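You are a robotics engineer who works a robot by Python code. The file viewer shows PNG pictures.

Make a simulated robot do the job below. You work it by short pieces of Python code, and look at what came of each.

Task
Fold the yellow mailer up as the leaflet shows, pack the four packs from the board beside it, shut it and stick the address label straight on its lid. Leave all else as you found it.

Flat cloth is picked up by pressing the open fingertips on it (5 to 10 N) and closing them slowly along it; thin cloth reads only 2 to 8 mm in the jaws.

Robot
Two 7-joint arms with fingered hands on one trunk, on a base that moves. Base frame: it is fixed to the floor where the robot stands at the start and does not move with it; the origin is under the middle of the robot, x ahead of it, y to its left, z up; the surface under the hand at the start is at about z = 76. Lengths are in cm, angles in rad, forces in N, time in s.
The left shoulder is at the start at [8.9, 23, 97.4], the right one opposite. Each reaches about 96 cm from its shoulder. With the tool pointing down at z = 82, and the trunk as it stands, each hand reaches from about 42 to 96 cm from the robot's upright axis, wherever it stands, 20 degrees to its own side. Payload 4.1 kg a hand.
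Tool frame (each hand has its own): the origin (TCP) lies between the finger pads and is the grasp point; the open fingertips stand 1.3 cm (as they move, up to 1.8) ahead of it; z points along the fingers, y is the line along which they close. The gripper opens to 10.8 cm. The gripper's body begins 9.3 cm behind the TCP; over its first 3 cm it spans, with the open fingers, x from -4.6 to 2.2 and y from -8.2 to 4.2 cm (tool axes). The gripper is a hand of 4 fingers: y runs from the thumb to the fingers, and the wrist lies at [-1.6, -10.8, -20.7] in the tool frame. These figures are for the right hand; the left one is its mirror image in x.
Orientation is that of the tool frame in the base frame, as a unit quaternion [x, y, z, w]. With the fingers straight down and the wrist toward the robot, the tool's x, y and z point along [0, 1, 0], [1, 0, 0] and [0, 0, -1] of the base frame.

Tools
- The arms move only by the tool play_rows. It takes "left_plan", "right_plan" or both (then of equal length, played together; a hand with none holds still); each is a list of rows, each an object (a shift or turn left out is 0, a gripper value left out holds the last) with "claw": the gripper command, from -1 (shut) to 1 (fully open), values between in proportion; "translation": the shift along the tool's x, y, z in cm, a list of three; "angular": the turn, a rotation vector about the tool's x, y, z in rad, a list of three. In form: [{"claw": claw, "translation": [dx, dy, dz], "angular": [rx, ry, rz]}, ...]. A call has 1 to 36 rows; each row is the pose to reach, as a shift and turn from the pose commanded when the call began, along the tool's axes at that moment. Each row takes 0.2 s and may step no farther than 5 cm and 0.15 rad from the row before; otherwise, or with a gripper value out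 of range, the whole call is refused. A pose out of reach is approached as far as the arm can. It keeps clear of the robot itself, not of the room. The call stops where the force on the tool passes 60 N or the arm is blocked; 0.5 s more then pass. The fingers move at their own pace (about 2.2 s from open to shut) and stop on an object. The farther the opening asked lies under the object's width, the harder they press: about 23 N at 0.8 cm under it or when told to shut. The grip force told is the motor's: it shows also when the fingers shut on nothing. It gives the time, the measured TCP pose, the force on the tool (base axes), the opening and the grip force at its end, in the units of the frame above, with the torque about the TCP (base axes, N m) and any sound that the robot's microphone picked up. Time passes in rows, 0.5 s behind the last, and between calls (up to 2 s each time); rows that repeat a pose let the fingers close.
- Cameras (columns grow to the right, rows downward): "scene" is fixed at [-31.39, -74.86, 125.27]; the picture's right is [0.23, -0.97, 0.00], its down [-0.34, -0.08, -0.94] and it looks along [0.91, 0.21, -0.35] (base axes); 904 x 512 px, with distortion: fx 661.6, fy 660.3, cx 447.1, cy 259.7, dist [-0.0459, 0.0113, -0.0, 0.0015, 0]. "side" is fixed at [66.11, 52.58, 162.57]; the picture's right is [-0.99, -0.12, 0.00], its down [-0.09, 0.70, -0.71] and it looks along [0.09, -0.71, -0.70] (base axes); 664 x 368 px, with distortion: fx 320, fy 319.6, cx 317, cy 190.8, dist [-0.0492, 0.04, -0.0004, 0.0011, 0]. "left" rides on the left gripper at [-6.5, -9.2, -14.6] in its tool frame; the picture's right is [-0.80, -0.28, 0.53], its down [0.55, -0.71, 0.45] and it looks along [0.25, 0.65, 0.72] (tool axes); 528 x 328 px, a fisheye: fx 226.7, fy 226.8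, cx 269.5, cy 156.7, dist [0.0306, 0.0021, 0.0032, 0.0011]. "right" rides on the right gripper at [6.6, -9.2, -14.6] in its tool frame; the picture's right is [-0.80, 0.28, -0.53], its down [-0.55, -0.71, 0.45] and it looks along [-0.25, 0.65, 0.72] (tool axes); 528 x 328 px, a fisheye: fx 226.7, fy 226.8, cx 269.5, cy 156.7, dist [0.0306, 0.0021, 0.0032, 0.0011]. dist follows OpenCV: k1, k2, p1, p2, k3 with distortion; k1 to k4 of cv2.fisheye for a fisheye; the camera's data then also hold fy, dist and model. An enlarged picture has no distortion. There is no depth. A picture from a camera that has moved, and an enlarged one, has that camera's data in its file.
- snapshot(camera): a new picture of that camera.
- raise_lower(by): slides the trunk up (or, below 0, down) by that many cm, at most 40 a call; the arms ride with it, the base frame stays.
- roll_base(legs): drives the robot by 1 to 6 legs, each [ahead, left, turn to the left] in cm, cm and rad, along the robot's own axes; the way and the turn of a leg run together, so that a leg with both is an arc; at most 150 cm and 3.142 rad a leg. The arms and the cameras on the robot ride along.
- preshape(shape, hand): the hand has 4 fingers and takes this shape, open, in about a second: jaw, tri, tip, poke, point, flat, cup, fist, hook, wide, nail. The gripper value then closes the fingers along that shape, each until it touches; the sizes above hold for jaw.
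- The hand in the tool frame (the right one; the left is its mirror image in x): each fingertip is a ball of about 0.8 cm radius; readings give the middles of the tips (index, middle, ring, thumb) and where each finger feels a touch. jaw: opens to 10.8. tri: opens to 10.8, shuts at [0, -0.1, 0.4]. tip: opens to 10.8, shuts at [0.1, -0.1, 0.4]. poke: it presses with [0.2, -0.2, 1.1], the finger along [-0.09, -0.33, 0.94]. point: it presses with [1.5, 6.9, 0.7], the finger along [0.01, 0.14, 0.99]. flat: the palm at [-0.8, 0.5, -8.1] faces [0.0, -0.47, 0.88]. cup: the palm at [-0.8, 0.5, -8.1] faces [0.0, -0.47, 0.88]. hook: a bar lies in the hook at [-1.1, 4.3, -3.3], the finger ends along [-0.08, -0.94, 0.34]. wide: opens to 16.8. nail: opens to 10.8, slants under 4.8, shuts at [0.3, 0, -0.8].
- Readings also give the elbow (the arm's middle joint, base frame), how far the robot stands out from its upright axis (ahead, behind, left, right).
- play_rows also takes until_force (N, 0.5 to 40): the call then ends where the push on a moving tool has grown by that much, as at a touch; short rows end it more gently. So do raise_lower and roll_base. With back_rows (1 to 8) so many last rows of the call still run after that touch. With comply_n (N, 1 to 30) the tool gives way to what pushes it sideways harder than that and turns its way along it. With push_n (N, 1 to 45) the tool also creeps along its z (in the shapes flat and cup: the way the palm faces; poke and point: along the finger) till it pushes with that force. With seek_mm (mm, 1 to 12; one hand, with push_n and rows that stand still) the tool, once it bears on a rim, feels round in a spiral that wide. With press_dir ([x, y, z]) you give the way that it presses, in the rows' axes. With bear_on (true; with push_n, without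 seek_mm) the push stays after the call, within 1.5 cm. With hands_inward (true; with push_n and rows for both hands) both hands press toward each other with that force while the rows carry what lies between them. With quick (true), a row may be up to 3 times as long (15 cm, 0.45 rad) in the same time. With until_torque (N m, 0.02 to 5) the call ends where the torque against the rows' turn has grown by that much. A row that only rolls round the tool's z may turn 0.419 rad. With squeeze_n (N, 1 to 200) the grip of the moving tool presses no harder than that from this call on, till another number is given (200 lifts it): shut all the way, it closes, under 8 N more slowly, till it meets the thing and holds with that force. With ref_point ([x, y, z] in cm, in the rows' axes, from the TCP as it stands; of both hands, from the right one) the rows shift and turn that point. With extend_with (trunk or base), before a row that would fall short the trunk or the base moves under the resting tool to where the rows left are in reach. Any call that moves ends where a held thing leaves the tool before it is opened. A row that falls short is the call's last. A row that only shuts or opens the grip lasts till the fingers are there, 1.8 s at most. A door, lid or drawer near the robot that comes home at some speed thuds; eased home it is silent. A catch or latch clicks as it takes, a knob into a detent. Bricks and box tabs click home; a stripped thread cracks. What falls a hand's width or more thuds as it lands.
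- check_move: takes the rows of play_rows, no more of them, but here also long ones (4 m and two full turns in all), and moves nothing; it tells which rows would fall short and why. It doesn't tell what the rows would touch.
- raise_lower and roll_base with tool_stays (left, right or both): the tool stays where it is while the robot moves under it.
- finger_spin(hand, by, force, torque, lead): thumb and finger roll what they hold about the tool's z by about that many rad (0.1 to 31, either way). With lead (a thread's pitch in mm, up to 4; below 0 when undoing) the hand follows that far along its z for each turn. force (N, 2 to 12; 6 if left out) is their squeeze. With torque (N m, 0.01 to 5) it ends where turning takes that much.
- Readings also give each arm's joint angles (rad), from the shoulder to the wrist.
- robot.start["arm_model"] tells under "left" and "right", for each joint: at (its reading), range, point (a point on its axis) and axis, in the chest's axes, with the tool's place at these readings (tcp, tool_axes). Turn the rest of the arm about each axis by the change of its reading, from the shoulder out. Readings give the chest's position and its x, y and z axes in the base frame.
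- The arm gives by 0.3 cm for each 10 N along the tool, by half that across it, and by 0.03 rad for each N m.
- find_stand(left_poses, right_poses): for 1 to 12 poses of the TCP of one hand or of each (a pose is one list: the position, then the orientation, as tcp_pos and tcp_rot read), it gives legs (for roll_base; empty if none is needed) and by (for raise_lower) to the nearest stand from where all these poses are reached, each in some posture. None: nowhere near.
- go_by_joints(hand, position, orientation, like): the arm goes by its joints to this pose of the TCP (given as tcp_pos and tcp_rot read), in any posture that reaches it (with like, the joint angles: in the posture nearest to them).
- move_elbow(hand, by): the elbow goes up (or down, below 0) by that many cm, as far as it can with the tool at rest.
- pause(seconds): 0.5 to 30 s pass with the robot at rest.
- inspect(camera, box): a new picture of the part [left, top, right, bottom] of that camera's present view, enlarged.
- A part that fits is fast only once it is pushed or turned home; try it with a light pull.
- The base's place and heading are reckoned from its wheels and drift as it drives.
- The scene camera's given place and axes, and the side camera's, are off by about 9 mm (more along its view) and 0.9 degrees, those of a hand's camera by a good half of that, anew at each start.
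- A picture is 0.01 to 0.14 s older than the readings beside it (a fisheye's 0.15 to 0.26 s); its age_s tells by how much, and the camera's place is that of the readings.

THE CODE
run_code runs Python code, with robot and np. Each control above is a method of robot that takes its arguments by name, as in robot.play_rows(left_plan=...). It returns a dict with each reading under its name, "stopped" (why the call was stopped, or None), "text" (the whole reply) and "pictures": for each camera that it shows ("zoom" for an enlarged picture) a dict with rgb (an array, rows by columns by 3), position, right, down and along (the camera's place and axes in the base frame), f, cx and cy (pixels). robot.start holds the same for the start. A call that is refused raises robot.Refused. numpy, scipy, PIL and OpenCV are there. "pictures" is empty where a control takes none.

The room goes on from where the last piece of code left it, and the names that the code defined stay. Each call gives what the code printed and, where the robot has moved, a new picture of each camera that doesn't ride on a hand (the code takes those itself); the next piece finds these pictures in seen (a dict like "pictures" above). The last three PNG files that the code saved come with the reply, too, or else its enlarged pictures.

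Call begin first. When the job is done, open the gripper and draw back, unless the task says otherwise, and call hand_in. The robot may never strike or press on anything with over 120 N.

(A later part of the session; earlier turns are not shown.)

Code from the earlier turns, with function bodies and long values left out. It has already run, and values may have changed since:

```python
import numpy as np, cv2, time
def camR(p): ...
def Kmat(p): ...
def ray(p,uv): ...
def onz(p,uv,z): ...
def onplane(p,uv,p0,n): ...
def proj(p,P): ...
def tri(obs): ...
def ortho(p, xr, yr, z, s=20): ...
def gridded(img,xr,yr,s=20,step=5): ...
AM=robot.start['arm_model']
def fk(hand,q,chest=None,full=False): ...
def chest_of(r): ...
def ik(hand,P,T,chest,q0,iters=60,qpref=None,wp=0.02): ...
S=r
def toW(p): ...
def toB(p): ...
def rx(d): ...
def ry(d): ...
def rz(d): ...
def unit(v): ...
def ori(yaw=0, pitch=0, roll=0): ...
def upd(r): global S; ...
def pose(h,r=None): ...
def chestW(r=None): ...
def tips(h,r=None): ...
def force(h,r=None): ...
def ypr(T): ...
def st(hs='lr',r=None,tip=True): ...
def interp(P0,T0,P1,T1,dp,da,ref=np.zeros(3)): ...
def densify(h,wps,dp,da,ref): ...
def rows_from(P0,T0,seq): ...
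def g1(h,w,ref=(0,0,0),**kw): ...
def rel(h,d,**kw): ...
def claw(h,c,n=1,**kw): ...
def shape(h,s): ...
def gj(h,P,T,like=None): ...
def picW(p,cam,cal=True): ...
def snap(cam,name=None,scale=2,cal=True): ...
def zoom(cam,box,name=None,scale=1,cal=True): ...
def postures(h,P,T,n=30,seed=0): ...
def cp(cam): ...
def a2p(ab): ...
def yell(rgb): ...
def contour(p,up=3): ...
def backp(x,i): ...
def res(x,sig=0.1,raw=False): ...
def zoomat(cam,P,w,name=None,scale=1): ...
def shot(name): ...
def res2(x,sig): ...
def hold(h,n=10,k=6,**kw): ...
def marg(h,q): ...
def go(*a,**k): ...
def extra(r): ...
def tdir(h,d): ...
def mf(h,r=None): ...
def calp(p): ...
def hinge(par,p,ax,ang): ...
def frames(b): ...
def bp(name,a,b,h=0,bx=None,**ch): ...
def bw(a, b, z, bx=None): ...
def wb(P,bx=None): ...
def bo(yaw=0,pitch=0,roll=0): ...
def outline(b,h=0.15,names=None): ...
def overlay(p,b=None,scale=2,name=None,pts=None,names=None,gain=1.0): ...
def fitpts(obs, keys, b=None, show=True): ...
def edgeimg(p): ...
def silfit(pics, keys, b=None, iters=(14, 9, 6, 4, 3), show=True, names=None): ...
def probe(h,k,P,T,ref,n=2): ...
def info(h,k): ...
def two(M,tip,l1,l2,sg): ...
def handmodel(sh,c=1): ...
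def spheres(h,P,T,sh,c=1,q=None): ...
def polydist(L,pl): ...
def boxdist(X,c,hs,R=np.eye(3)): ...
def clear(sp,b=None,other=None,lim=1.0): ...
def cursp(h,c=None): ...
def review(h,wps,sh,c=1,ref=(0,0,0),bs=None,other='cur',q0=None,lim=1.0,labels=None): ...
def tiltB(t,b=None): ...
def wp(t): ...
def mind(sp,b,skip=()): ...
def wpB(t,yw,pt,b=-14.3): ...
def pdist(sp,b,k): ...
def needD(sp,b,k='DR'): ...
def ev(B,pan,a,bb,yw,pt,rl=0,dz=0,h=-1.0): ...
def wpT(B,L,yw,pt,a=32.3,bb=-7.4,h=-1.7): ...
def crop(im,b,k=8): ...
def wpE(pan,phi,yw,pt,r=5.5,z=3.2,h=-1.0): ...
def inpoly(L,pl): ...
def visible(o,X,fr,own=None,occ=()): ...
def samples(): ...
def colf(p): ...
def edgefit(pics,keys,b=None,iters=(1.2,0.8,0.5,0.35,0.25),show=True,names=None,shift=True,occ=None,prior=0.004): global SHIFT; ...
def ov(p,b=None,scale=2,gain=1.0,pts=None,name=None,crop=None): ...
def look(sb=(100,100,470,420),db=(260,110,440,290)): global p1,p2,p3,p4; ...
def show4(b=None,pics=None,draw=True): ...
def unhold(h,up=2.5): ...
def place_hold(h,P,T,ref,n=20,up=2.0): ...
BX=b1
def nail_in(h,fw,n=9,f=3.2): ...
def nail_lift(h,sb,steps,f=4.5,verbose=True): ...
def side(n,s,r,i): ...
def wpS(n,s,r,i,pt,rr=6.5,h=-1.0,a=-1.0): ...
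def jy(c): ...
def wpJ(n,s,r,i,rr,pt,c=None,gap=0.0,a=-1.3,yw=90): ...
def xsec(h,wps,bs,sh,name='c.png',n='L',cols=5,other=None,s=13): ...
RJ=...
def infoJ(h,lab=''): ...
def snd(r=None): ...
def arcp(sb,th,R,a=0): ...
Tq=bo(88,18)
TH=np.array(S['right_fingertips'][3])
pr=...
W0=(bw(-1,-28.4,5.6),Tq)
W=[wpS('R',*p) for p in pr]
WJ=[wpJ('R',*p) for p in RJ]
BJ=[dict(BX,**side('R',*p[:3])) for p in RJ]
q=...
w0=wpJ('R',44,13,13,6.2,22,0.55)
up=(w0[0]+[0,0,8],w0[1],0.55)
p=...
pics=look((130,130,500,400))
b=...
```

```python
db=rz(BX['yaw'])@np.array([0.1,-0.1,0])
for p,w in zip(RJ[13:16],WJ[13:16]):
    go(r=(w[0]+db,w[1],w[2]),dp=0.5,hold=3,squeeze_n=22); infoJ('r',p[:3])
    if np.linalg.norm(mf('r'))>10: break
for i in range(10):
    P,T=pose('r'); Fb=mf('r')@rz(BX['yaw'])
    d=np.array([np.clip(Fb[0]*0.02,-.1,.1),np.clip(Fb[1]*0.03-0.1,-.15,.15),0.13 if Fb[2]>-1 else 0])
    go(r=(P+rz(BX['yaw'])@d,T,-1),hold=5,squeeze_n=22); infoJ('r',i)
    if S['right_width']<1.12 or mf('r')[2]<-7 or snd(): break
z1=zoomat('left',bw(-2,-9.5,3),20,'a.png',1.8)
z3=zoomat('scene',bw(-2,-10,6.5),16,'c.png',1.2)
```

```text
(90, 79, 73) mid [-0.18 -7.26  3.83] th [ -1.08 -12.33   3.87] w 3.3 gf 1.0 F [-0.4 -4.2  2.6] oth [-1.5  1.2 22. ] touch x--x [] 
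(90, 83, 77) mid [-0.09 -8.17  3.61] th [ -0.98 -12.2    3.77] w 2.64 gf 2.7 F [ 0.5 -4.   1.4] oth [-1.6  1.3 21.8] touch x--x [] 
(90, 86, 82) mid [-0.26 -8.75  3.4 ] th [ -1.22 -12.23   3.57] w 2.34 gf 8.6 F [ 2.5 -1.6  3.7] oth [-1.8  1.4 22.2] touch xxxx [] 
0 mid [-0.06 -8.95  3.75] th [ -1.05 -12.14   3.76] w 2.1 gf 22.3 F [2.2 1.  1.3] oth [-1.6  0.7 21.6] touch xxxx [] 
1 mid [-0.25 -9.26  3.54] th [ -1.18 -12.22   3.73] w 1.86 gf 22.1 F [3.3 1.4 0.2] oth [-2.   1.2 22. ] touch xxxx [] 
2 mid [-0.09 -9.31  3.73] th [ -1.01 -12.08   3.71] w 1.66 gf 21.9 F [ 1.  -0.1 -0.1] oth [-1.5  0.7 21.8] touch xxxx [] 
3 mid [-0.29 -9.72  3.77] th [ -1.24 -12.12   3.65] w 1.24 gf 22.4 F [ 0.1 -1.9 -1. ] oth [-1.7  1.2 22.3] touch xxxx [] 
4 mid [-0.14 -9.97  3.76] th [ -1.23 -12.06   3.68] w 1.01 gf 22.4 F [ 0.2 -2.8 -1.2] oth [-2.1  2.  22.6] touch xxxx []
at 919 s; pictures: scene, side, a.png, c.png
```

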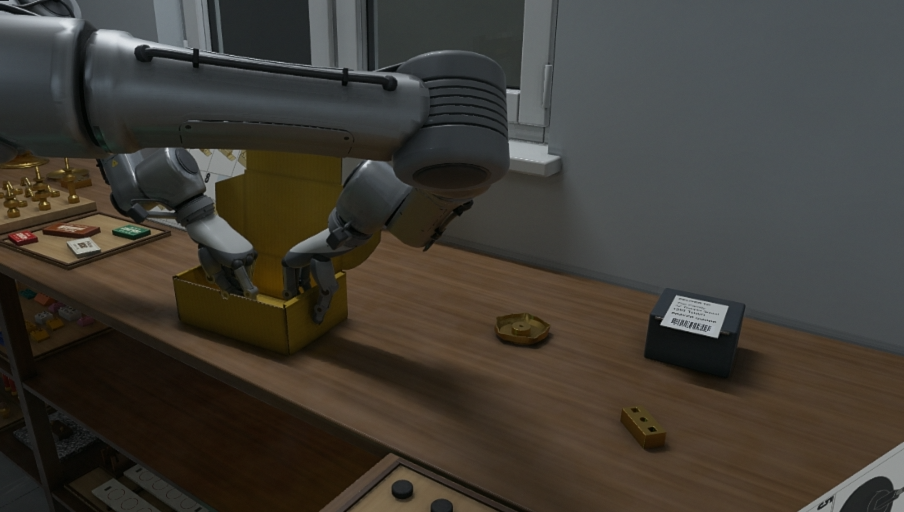

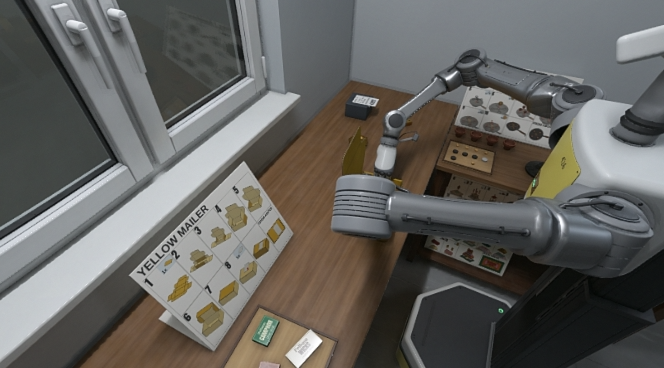

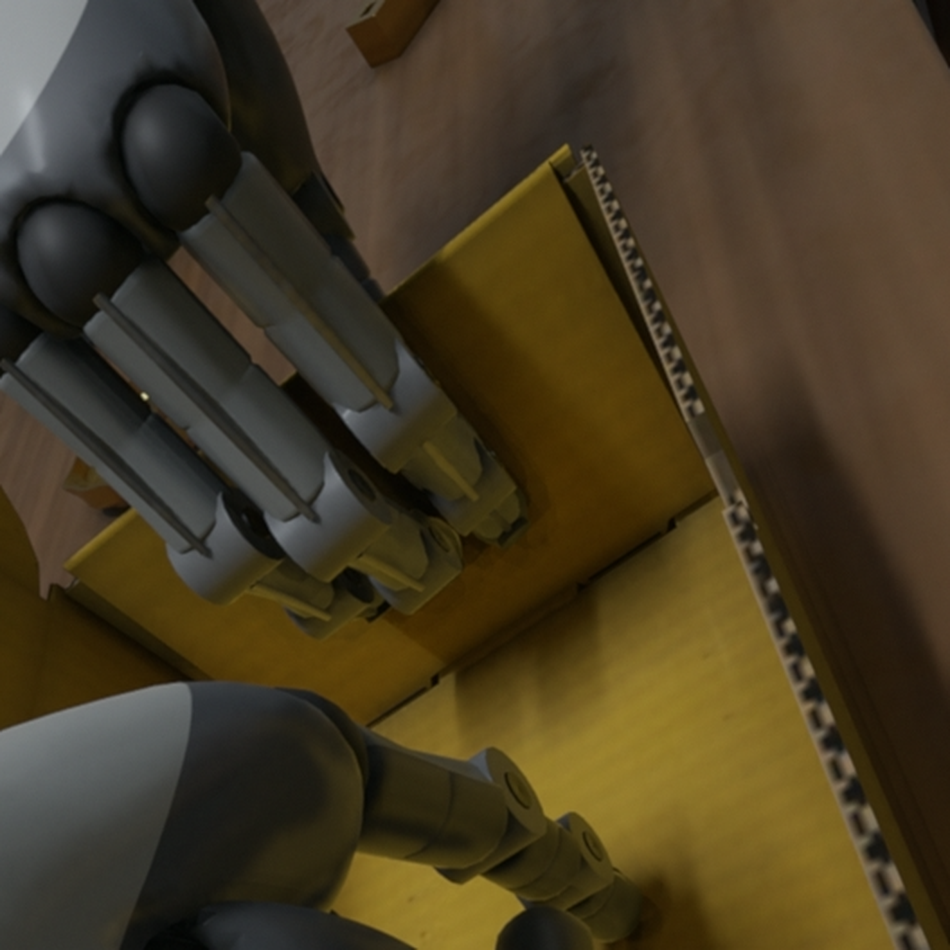

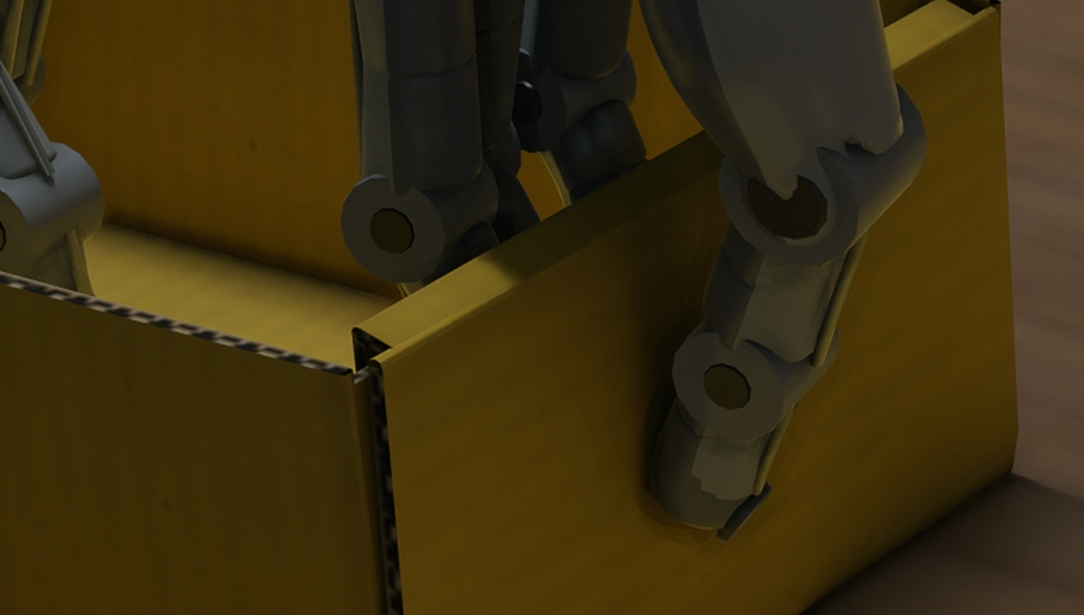

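```python
clicked=False
for i,sq in enumerate([22,22,22,22,20,18,16,14,14,12]):
    P,T=pose('r'); Fb=mf('r')@rz(BX['yaw'])
    d=np.array([np.clip(Fb[0]*0.02,-.1,.1),np.clip(Fb[1]*0.03,-.15,.15),-0.17 if Fb[2]<9 else -0.05])
    go(r=(P+rz(BX['yaw'])@d,T,-1),hold=6,squeeze_n=sq); infoJ('r',sq)
    if snd(): clicked=True; break
z1=zoomat('left',bw(-3.6,-10.4,0.4),7,'a.png',1.5)
z3=zoomat('scene',bw(-2,-10,6.5),16,'c.png',1.2)
```

```text
22 mid [-0.17 -9.97  3.72] th [ -1.25 -12.06   3.64] w 0.99 gf 22.1 F [ 0.5 -2.2  0. ] oth [-1.4  1.7 22.2] touch xxxx [] 
22 mid [-0.25 -9.97  3.78] th [ -1.33 -12.06   3.7 ] w 0.94 gf 22.3 F [-0.7 -1.3  2.4] oth [-1.5  2.1 21.8] touch xxxx [] 
22 mid [-0.25 -9.98  3.76] th [ -1.33 -12.07   3.68] w 0.94 gf 21.6 F [-1.2 -0.7  5. ] oth [-1.6  1.5 21.7] touch xxxx [] 
22 mid [ -0.09 -10.05   3.66] th [ -1.04 -12.09   3.71] w 0.97 gf 21.7 F [-2.6  0.6  6.7] oth [-1.   0.7 21.3] touch xxxx [] 
20 mid [ -0.14 -10.02   3.56] th [ -1.09 -12.17   3.64] w 0.98 gf 19.9 F [-0.6 -0.   9.8] oth [-0.9 -0.6 21.4] touch xxxx [] 
18 mid [ -0.11 -10.02   3.53] th [ -1.07 -12.16   3.61] w 0.96 gf 17.9 F [ 0.4 -0.2 11.4] oth [-0.7 -0.7 21.2] touch xxxx ['heard: click, click']
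at 930 s; pictures: scene, side, a.png, c.png
```

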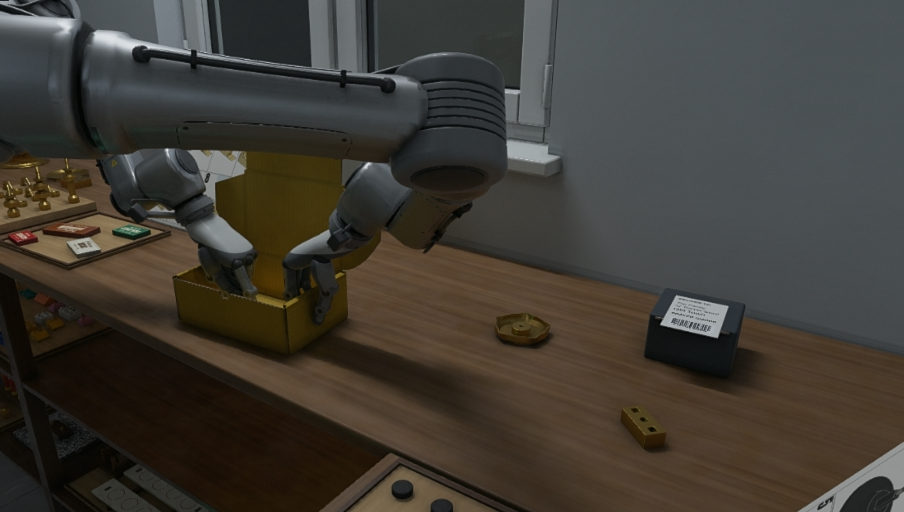

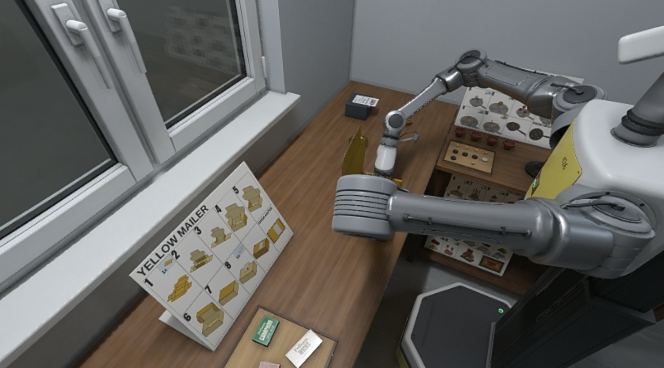

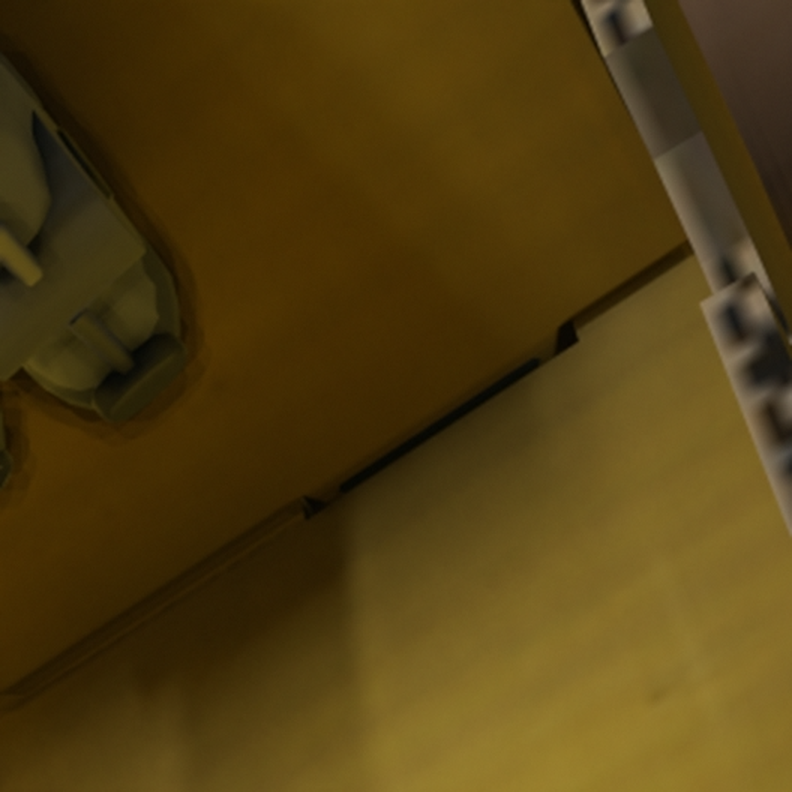

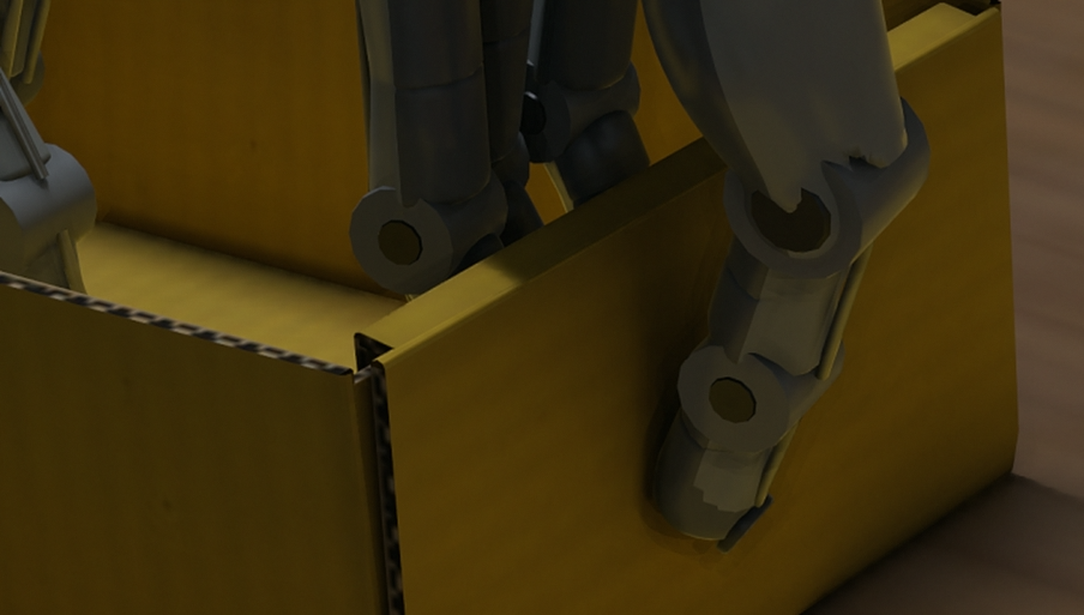

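```python
for sq in (12,8,6):
    P,T=pose('r'); go(r=(P+[0,0,-0.03],T,-1),hold=5,squeeze_n=sq); infoJ('r',sq)
rel('r',[0,0,0.15],hold=2)
claw('r',-0.65,4); infoJ('r'); claw('r',-0.2,4,squeeze_n=200); infoJ('r')
rel('r',[0,0,11],dp=1.5,hold=2); infoJ('r')
z1=zoomat('left',bw(-3.6,-10.4,0.4),7,'a.png',1.5)
z2=zoomat('left',bw(0,-10.4,3),22,'b.png',1.5)
z3=zoomat('scene',bw(0,0,5),34,'c.png',1.6)
```

```text
12 mid [ -0.08 -10.1    3.34] th [ -1.12 -12.15   3.53] w 1.13 gf 12.6 F [-0.3 -0.2 10.3] oth [-1.   0.1 21.1] touch xxxx [] 
8 mid [ -0.15 -10.04   3.02] th [ -1.21 -12.3    3.21] w 1.05 gf 8.1 F [0.4 0.6 6.1] oth [-1.2 -0.  21.2] touch xxxx [] 
6 mid [-0.12 -9.8   3.08] th [ -1.17 -12.14   3.11] w 0.94 gf 6.3 F [0.5 0.6 4.9] oth [-1.1  0.8 21.5] touch xxxx [] 
 mid [-0.1  -9.47  2.95] th [ -1.13 -13.04   3.05] w 1.91 gf 0.2 F [0.6 0.2 0.3] oth [-1.5  0.2 21.6] touch None ['heard: click, click'] 
 mid [-0.36 -8.16  2.91] th [ -0.89 -14.18   3.  ] w 4.26 gf 0.1 F [-0.1  0.1  0.1] oth [-1.4  0.5 21.8] touch None [] 
 mid [-0.34 -8.15 13.88] th [ -0.89 -14.17  13.98] w 4.26 gf 0.1 F [-0.3 -0.4  0.3] oth [-0.9  1.  22.1] touch None []
at 942 s; pictures: scene, side, a.png, b.png, c.png
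```

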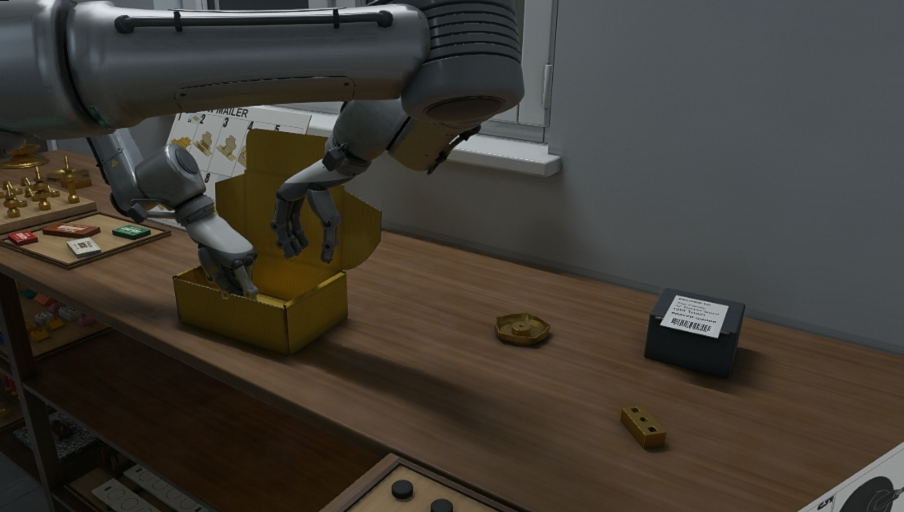

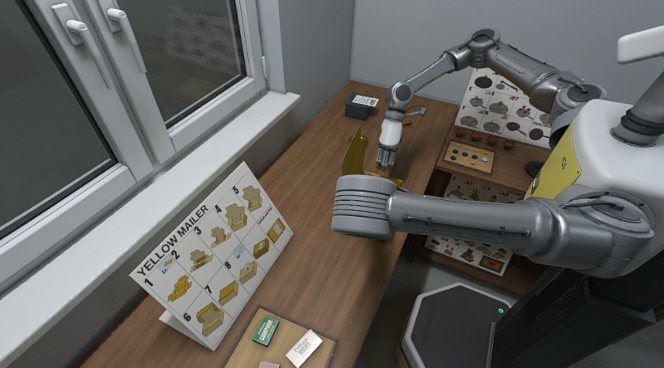

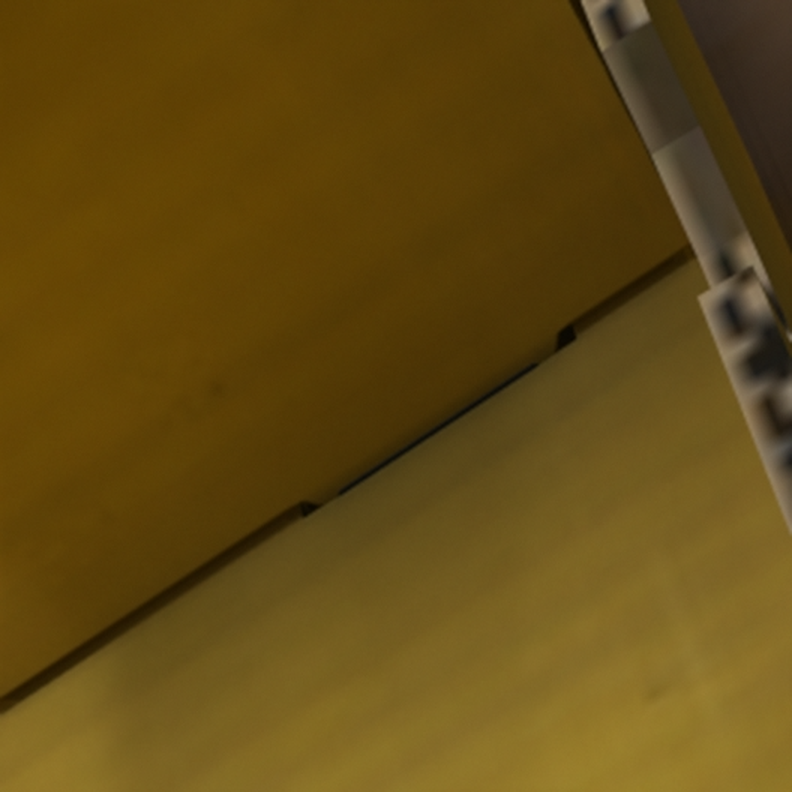

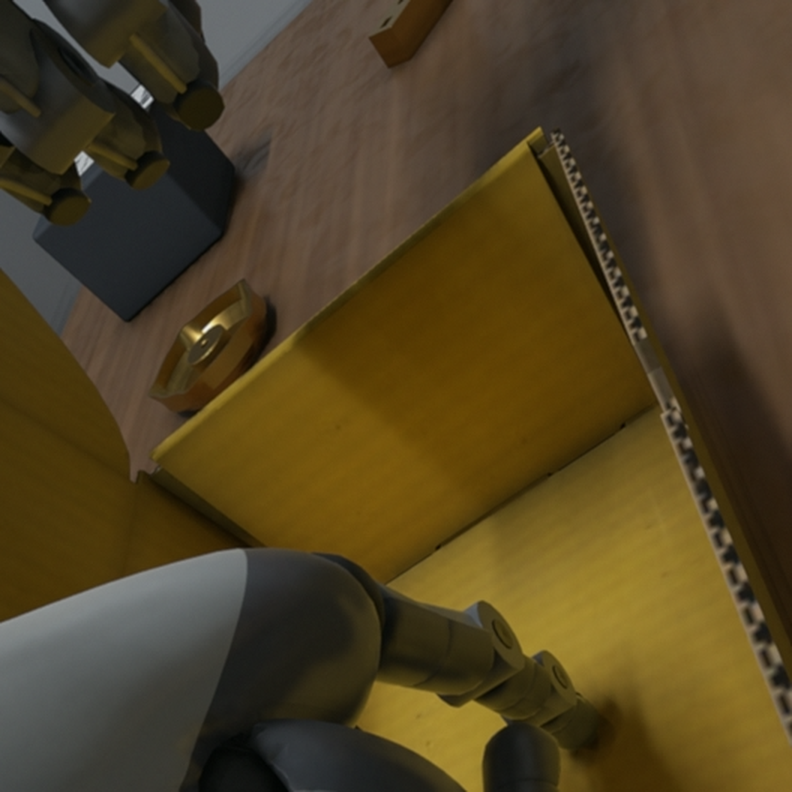

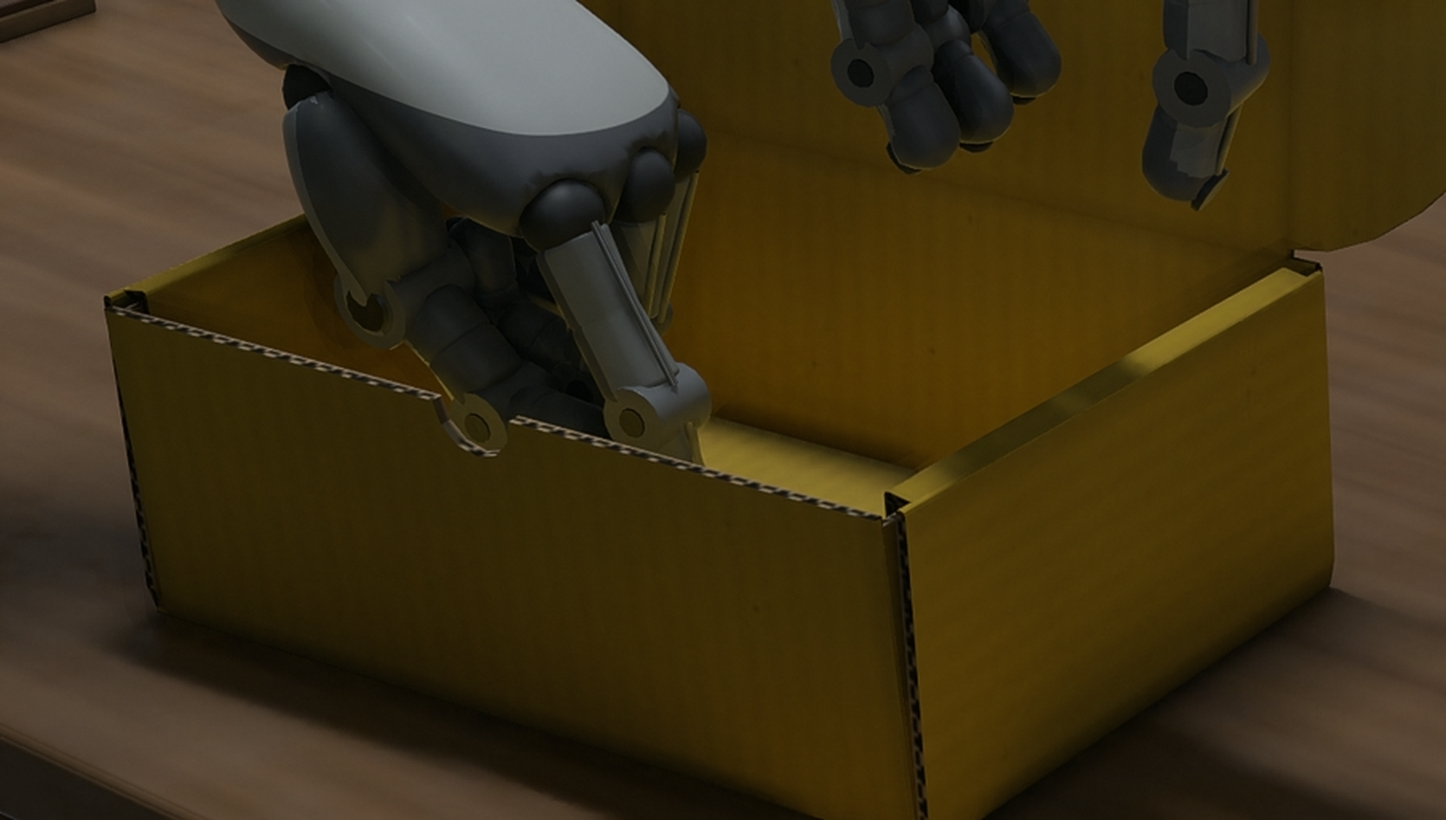

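```python
BX.update({k:b[k] for k in ['u','v','yaw','B','L','F']}); BX.update(SR=90,RR=85,IR=95,EFR=90,EBR=90)
claw('r',0.1,3); FM=np.array(S['right_fingertips'][1]); print(FM)
Tr=bo(90,8)
g1('r',(bw(-0.3,-10.8,11),Tr),FM,dp=1.5,hold=1)
g1('r',(bw(-0.3,-10.8,8.2),Tr),FM,dp=0.3,until_force=2); infoJ('r')
for n_ in (8,14,20):
    upd(robot.play_rows(right_plan=[{}]*8,push_n=n_,press_dir=tdir('r',[0,0,-1]))); infoJ('r',n_); print(S['right_touch'])
z1=zoomat('left',bw(-3.6,-10.4,0.4),7,'a.png',1.5)
z3=zoomat('scene',bw(-2,-10,6.5),16,'c.png',1.2)
upd(robot.play_rows(right_plan=[{}]*6,push_n=2,press_dir=tdir('r',[0,0,-1]))); infoJ('r')
rel('r',[0,0,4],dp=1,hold=2); infoJ('r')
z1=zoomat('left',bw(-3.6,-10.4,0.4),7,'b.png',1.5)
```

```text
[-0.91  3.66  0.41]
 mid [ -0.24 -10.67   9.11] th [ -0.82 -18.33   8.08] w 5.91 gf 0.0 F [-0.3 -0.3 -0.2] oth [-1.1  1.2 23. ] touch None [] stopped in row 9 (right hand): the force on the tool changed by as much as was asked; the commanded pose now lies on the row's line, as far along as the tool got
8 mid [ -0.14 -10.55   8.91] th [ -0.81 -18.18   7.92] w 5.89 gf 0.1 F [-1.1 -0.1  7.1] oth [-1.1  0.9 21.7] touch -x-- [] 
[None, [-1.11, 3.73, 1.27], None, None]
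14 mid [ -0.31 -10.66   8.94] th [ -0.95 -18.24   7.84] w 5.89 gf 0.0 F [-2.  -0.4 12.5] oth [-0.6  0.9 21.3] touch -x-- [] 
[None, [-0.95, 3.65, 1.12], None, None]
20 mid [ -0.31 -10.57   8.93] th [ -0.95 -18.14   7.75] w 5.86 gf 0.0 F [-3.1 -0.4 18.8] oth [ 0.  -0.6 21.2] touch -x-- [] 
[None, [-0.76, 3.64, 1.32], None, None]
 mid [ -0.31 -10.67   8.84] th [ -0.93 -18.27   7.88] w 5.9 gf 0.0 F [-1.3  0.1  5.3] oth [-1.1  0.5 22.5] touch -x-- [] 
 mid [ -0.3  -10.82  12.87] th [ -0.93 -18.3   11.85] w 5.88 gf 0.1 F [-0.1  0.1  0.2] oth [-1.6  0.3 22. ] touch None []
at 956 s; pictures: scene, side, a.png, c.png, b.png
```

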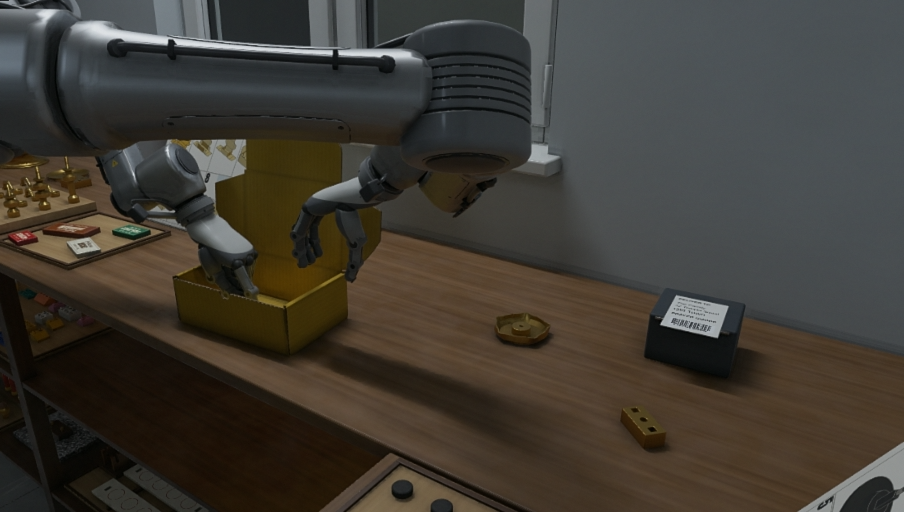

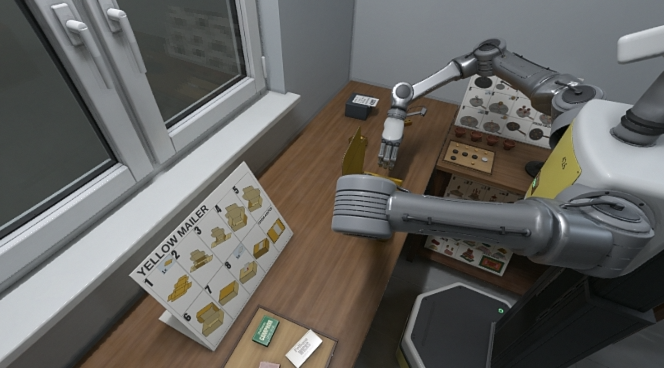

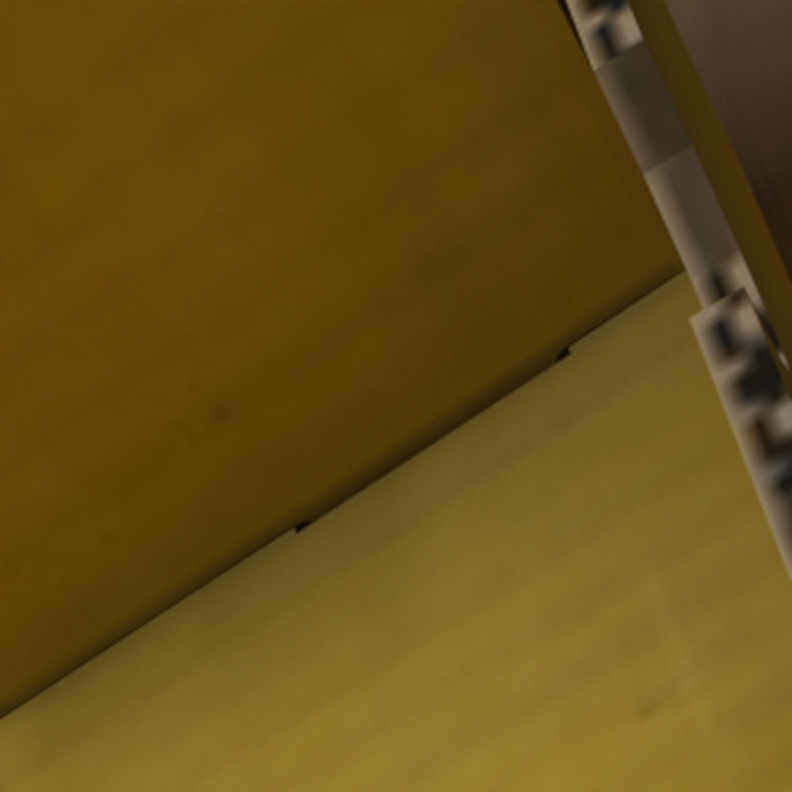

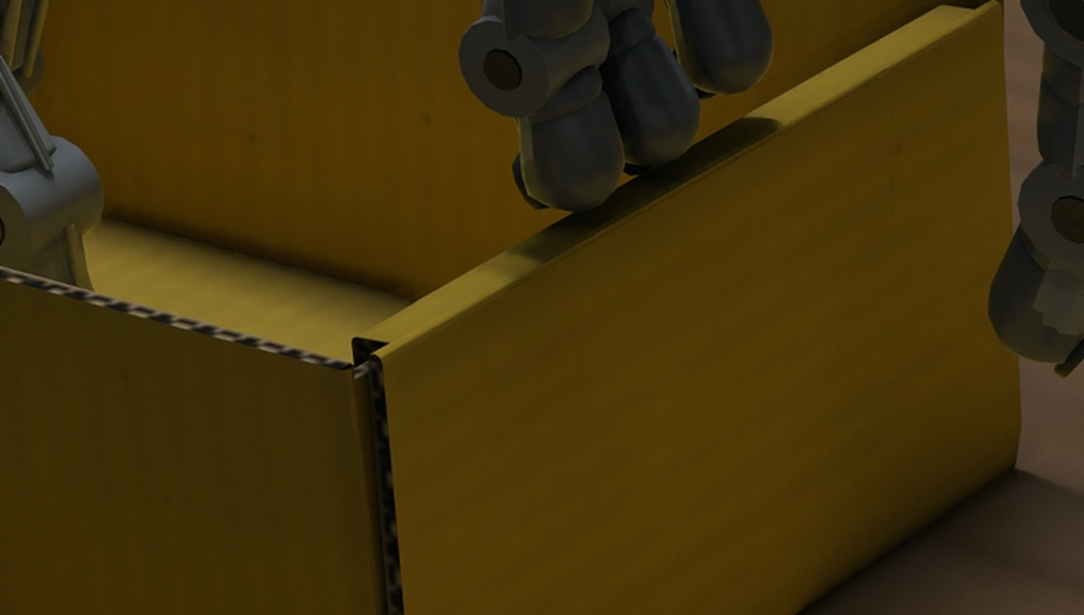

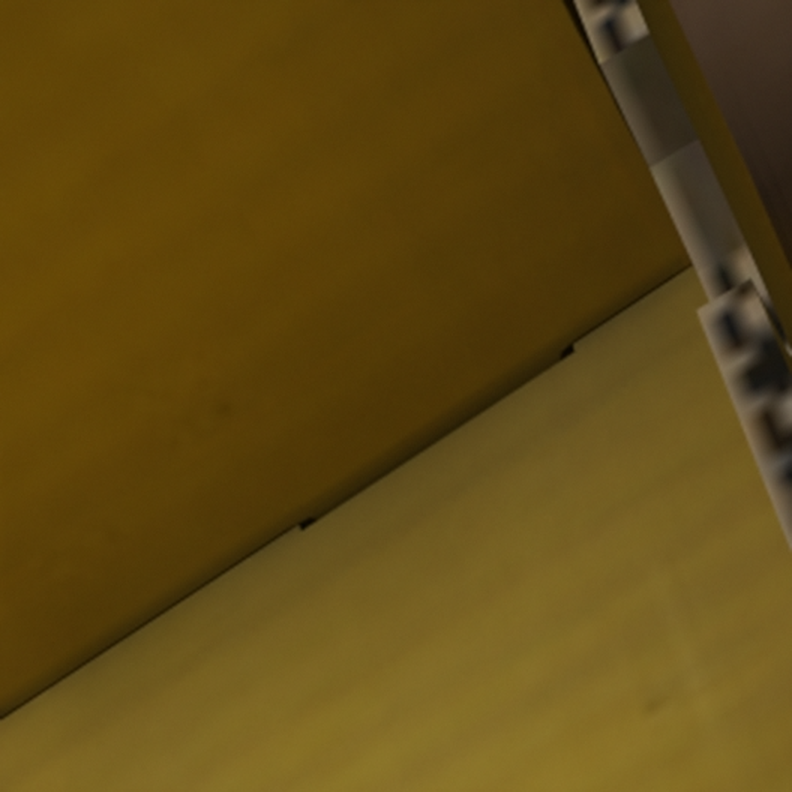

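```python
unhold('l'); rel('l',[0,0,10],dp=1.5)
P,T=pose('l'); go(l=(P+rz(BX['yaw'])@np.array([0,7,2]),bo(-90,8)),dp=2); shape('l','jaw'); claw('l',0.1,3); FML=np.array(S['left_fingertips'][1])
go(r=(bw(-1,-9,14),bo(88,0)),dp=2)
pics=look((130,130,500,400)); b=edgefit(pics,['u','v','yaw','B','L','F'],BX,iters=(1.2,0.8,0.5,0.35,0.25)); BX.update(b)
z0=zoomat('right',bw(0,10.4,0.4),14,'a.png',1.5)
Tl=bo(-90,8)
g1('l',(bw(-0.3,10.8,11),Tl),FML,dp=1.5,hold=1)
g1('l',(bw(-0.3,10.8,8.2),Tl),FML,dp=0.3,until_force=2); infoJ('l')
for n_ in (8,14,20):
    upd(robot.play_rows(left_plan=[{}]*8,push_n=n_,press_dir=tdir('l',[0,0,-1]))); infoJ('l',n_); print(S['left_touch'])
upd(robot.play_rows(left_plan=[{}]*8,push_n=2,press_dir=tdir('l',[0,0,-1]))); infoJ('l')
rel('l',[0,0,5],dp=1,hold=2); infoJ('l')
z1=zoomat('right',bw(0,10.4,0.4),14,'b.png',1.5)
```

```text
{'u': 60.71, 'v': -3.58, 'yaw': 6.88, 'B': 83.67, 'L': 0.44, 'F': 89.55} n 1317 med 0.041 cam shifts {'right': [0.34, -0.1, -0.17], 'left': [0.21, 0.12, 0.19], 'scene': [-0.1, -0.05, -0.15], 'side': [0.01, 0.05, 0.04]}
 mid [-0.42 10.64  9.04] th [-1.07 18.08  7.99] w 5.89 gf 0.0 F [ 0.5 -0.3  2.3] oth [ 0.4 -0.6  0.3] touch -x-- [] stopped in row 9 (left hand): the force on the tool changed by as much as was asked; the commanded pose now lies on the row's line, as far along as the tool got
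8 mid [-0.36 10.69  8.82] th [-1.   18.13  7.73] w 5.91 gf 0.1 F [-0.9 -0.7  6.6] oth [0.2 0.1 0. ] touch xx-- [] 
[[-0.86, 3.59, 1.01], [1.04, 3.54, 1.13], None, None]
14 mid [-0.26 10.74  8.72] th [-0.85 18.05  7.67] w 5.86 gf 0.1 F [-1.3 -0.3 12.5] oth [ 0.1  0.1 -0.1] touch xx-- [] 
[[-0.85, 3.55, 1.07], [0.93, 3.68, 1.15], None, None]
20 mid [-0.35 10.72  8.62] th [-0.96 18.02  7.51] w 5.91 gf 0.0 F [-1.   0.  18.7] oth [-0.   0.   0.2] touch xx-- [] 
[[-0.93, 3.63, 1.13], [1.0, 3.53, 1.14], None, None]
 mid [-0.5  10.82  8.78] th [-1.14 18.15  7.86] w 5.92 gf 0.1 F [-0.4  0.1  4.5] oth [ 0.1 -0.1  0.1] touch -x-- [] 
 mid [-0.37 10.72 13.64] th [-1.02 18.08 12.81] w 5.88 gf 0.0 F [-0.1 -0.5 -0.1] oth [-0.   0.2 -0. ] touch None []
at 980 s; pictures: scene, side, a.png, b.png
```

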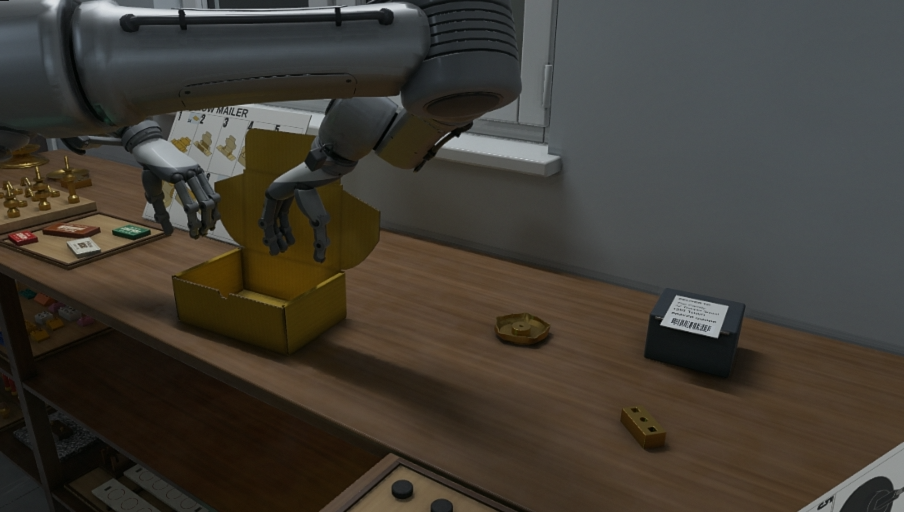

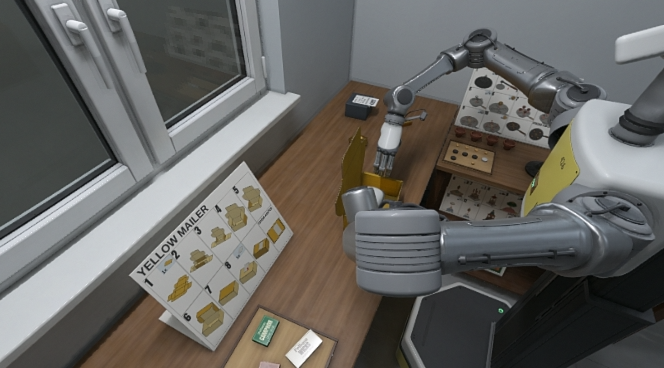

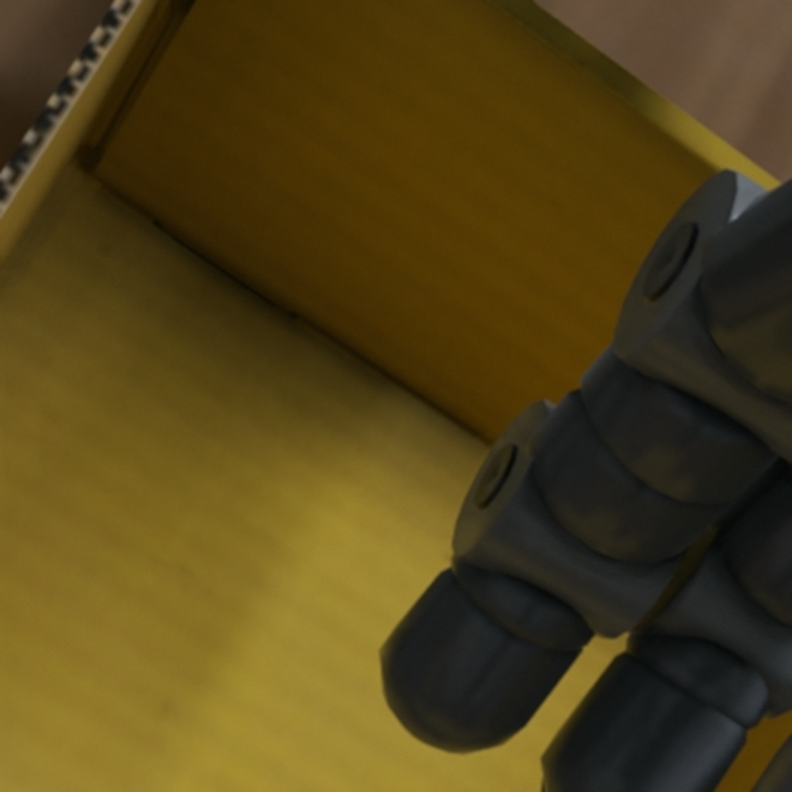

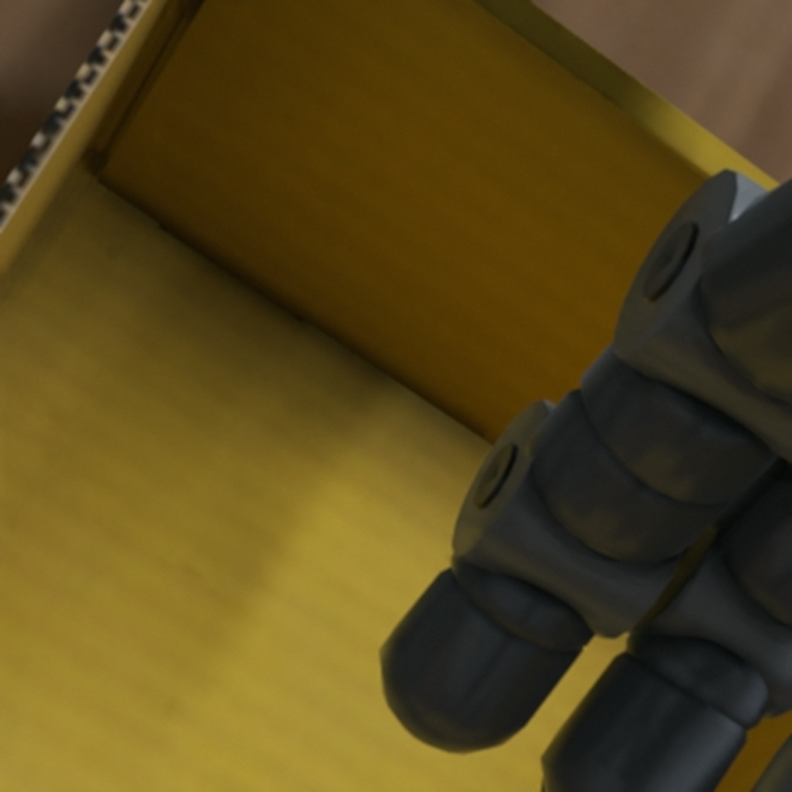

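```python
Wl=[(np.array([57,16,99.]),ori(-60,5)),(np.array([55,30,101.]),ori(-15,5)),(np.array([55,40,98.]),ori(15,0))]
Wr=[(np.array([58,-20,98.]),ori(80,0)),(np.array([52,-30,100.]),ori(50,0))]
review('l',Wl,'jaw',lim=3); review('r',Wr,'jaw',lim=3)
go(l=Wl,r=Wr,dp=3); claw('l',1,2); st()
pa=snap('left','a.png',2.5)
pb=zoom('scene',[0,190,190,290],'b.png',1.6)
pc=zoom('side',[190,270,370,368],'c.png',1.6)
```

```text
0 ok m0.08 j3 q6 -0.1 ez138 
1 NO m0.08 j3 q6 -0.5 ez133 
2 NO m0.08 j3 q6 -0.8 ez131 
0 ok m0.56 j4 q6 0.7 ez126 
1 ok m0.31 j7 q6 0.6 ez129 
['left hand out of reach, approached as far as the arm can: row 8 (row 8: joint 3, 4 at its end (1 is at the shoulder); short by 0.9 cm and 0.052 rad)']
Traceback (most recent call last):
  File "code113", line 4, in <module>
    go(l=Wl,r=Wr,dp=3); claw('l',1,2); st()
    ~~^^^^^^^^^^^^^^^^
  File "code19", line 6, in go
    print([l for l in res['text'].split('\n') if 'out of reach' in l]); raise RuntimeError('fell short')
                                                                        ^^^^^^^^^^^^^^^^^^^^^^^^^^^^^^^^
RuntimeError: fell short
at 982 s; pictures: scene, side
```

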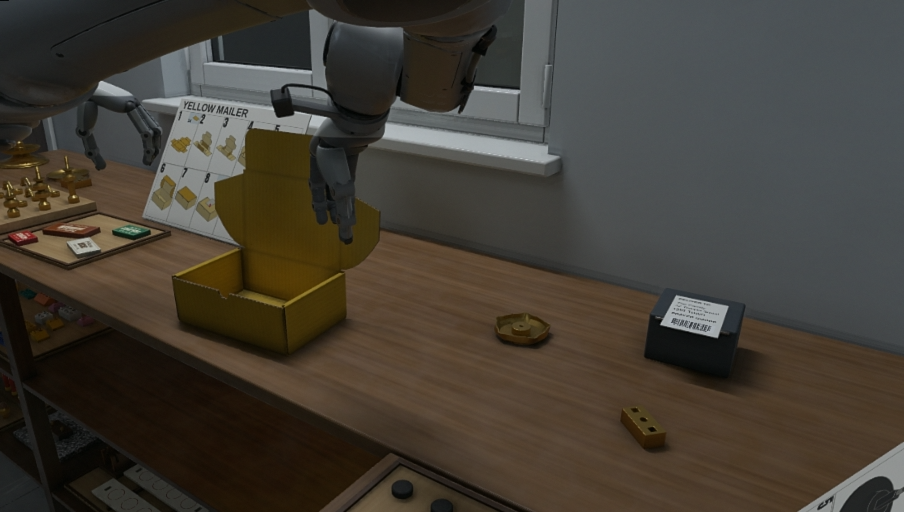

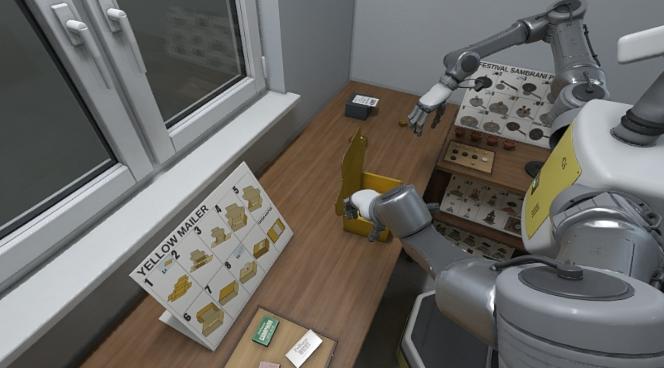

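```python
st(); print(chestW()[0],AM['left']['range'])
import io,contextlib
def rv(h,wps,sh,c=1,**kw):
    s=io.StringIO()
    with contextlib.redirect_stdout(s): review(h,wps,sh,c,**kw)
    t=s.getvalue(); print(t,end=''); return ' NO ' not in t
for w in [(np.array([62,42,96.]),ori(-20,15)),(np.array([63,48,96.]),ori(0,10)),(np.array([62,48,94.]),ori(-30,10)),(np.array([62,48,94.]),ori(20,10))]:
    rv('l',[(np.array([63,30,99.]),ori(-45,12)),w],'jaw',lim=3)
```

```text
l P [56.17 22.29 99.77] ypr [-40.3   4.9   0. ] F [-0.7 -1.3 -1.1] w 5.88 gf 0.0 jaw q [ 2.15  1.54 -2.58  2.51  0.43 -0.36  1.32] elb [ 30.  56. 137.]
   tips [[58.48, 19.18, 99.75], [59.72, 20.66, 99.59], [60.83, 21.92, 100.14], [53.65, 24.93, 99.15]]
r P [ 53.19 -27.97  99.38] ypr [55.8  0.4 -0. ] F [-0.6  0.1  0.3] w 5.88 gf 0.0 jaw q [ 1.49  1.75 -1.71  2.16 -1.12  0.6   2.6 ] elb [ 25. -60. 130.]
   tips [[54.53, -24.45, 99.05], [56.04, -25.47, 99.08], [57.58, -26.3, 99.4], [51.32, -31.39, 99.06]]
   >> None ['left hand out of reach, approached as far as the arm can: row 8 (row 8: joint 3, 4 at its end (1 is at the shoulder); short by 0.9 cm and 0.052 rad)']
[  8.24   0.01 117.6 ] [[-1.15192, 2.96706], [-0.40143, 2.56563], [-2.56563, 2.56563], [0.03491, 2.51327], [-2.86234, 2.86234], [-2.00713, 2.00713], [-3.00197, 3.00197]]
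0 ok m0.20 j4 q6 -0.2 ez131 
1 ok m0.32 j4 q6 -0.2 ez127 
0 ok m0.20 j4 q6 -0.2 ez131 
1 ok m0.31 j4 q6 -0.5 ez128 
0 ok m0.20 j4 q6 -0.2 ez131 
1 ok m0.42 j4 q6 -0.3 ez128 
0 ok m0.20 j4 q6 -0.2 ez131 
1 ok m0.22 j4 q6 -0.9 ez126
at 982 s; pictures: none, as the robot has not moved
```

```python
Wl=[(np.array([63,30,99.]),ori(-45,12),1),(np.array([63,46,96.]),ori(-10,10),1)]
if rv('l',Wl,'jaw',lim=3): go(l=Wl,dp=3,hold=2)
st('l')
pa=snap('left','a.png',2.5)
pb=zoom('scene',[0,190,190,290],'b.png',1.6)
pc=zoom('side',[190,270,370,368],'c.png',1.6)
```

```text
0 ok m0.20 j4 q6 -0.2 ez131 
1 ok m0.31 j4 q6 -0.4 ez128 
l P [62.87 45.9  95.95] ypr [-9.9 10.3  0. ] F [0.  0.2 0.6] w 10.43 gf 0.0 jaw q [ 1.52  1.87 -2.08  2.19  0.44 -0.32  1.31] elb [ 20.  60. 129.]
   tips [[68.82, 43.93, 96.73], [69.14, 45.86, 96.67], [69.28, 47.59, 97.09], [57.04, 47.63, 94.57]]
   >> None ['left_mean force: [-0.08, 0.6, -0.09]', 'right_mean force: [0.16, -0.34, 0.16]']
at 984 s; pictures: scene, side, a.png, b.png, c.png
```

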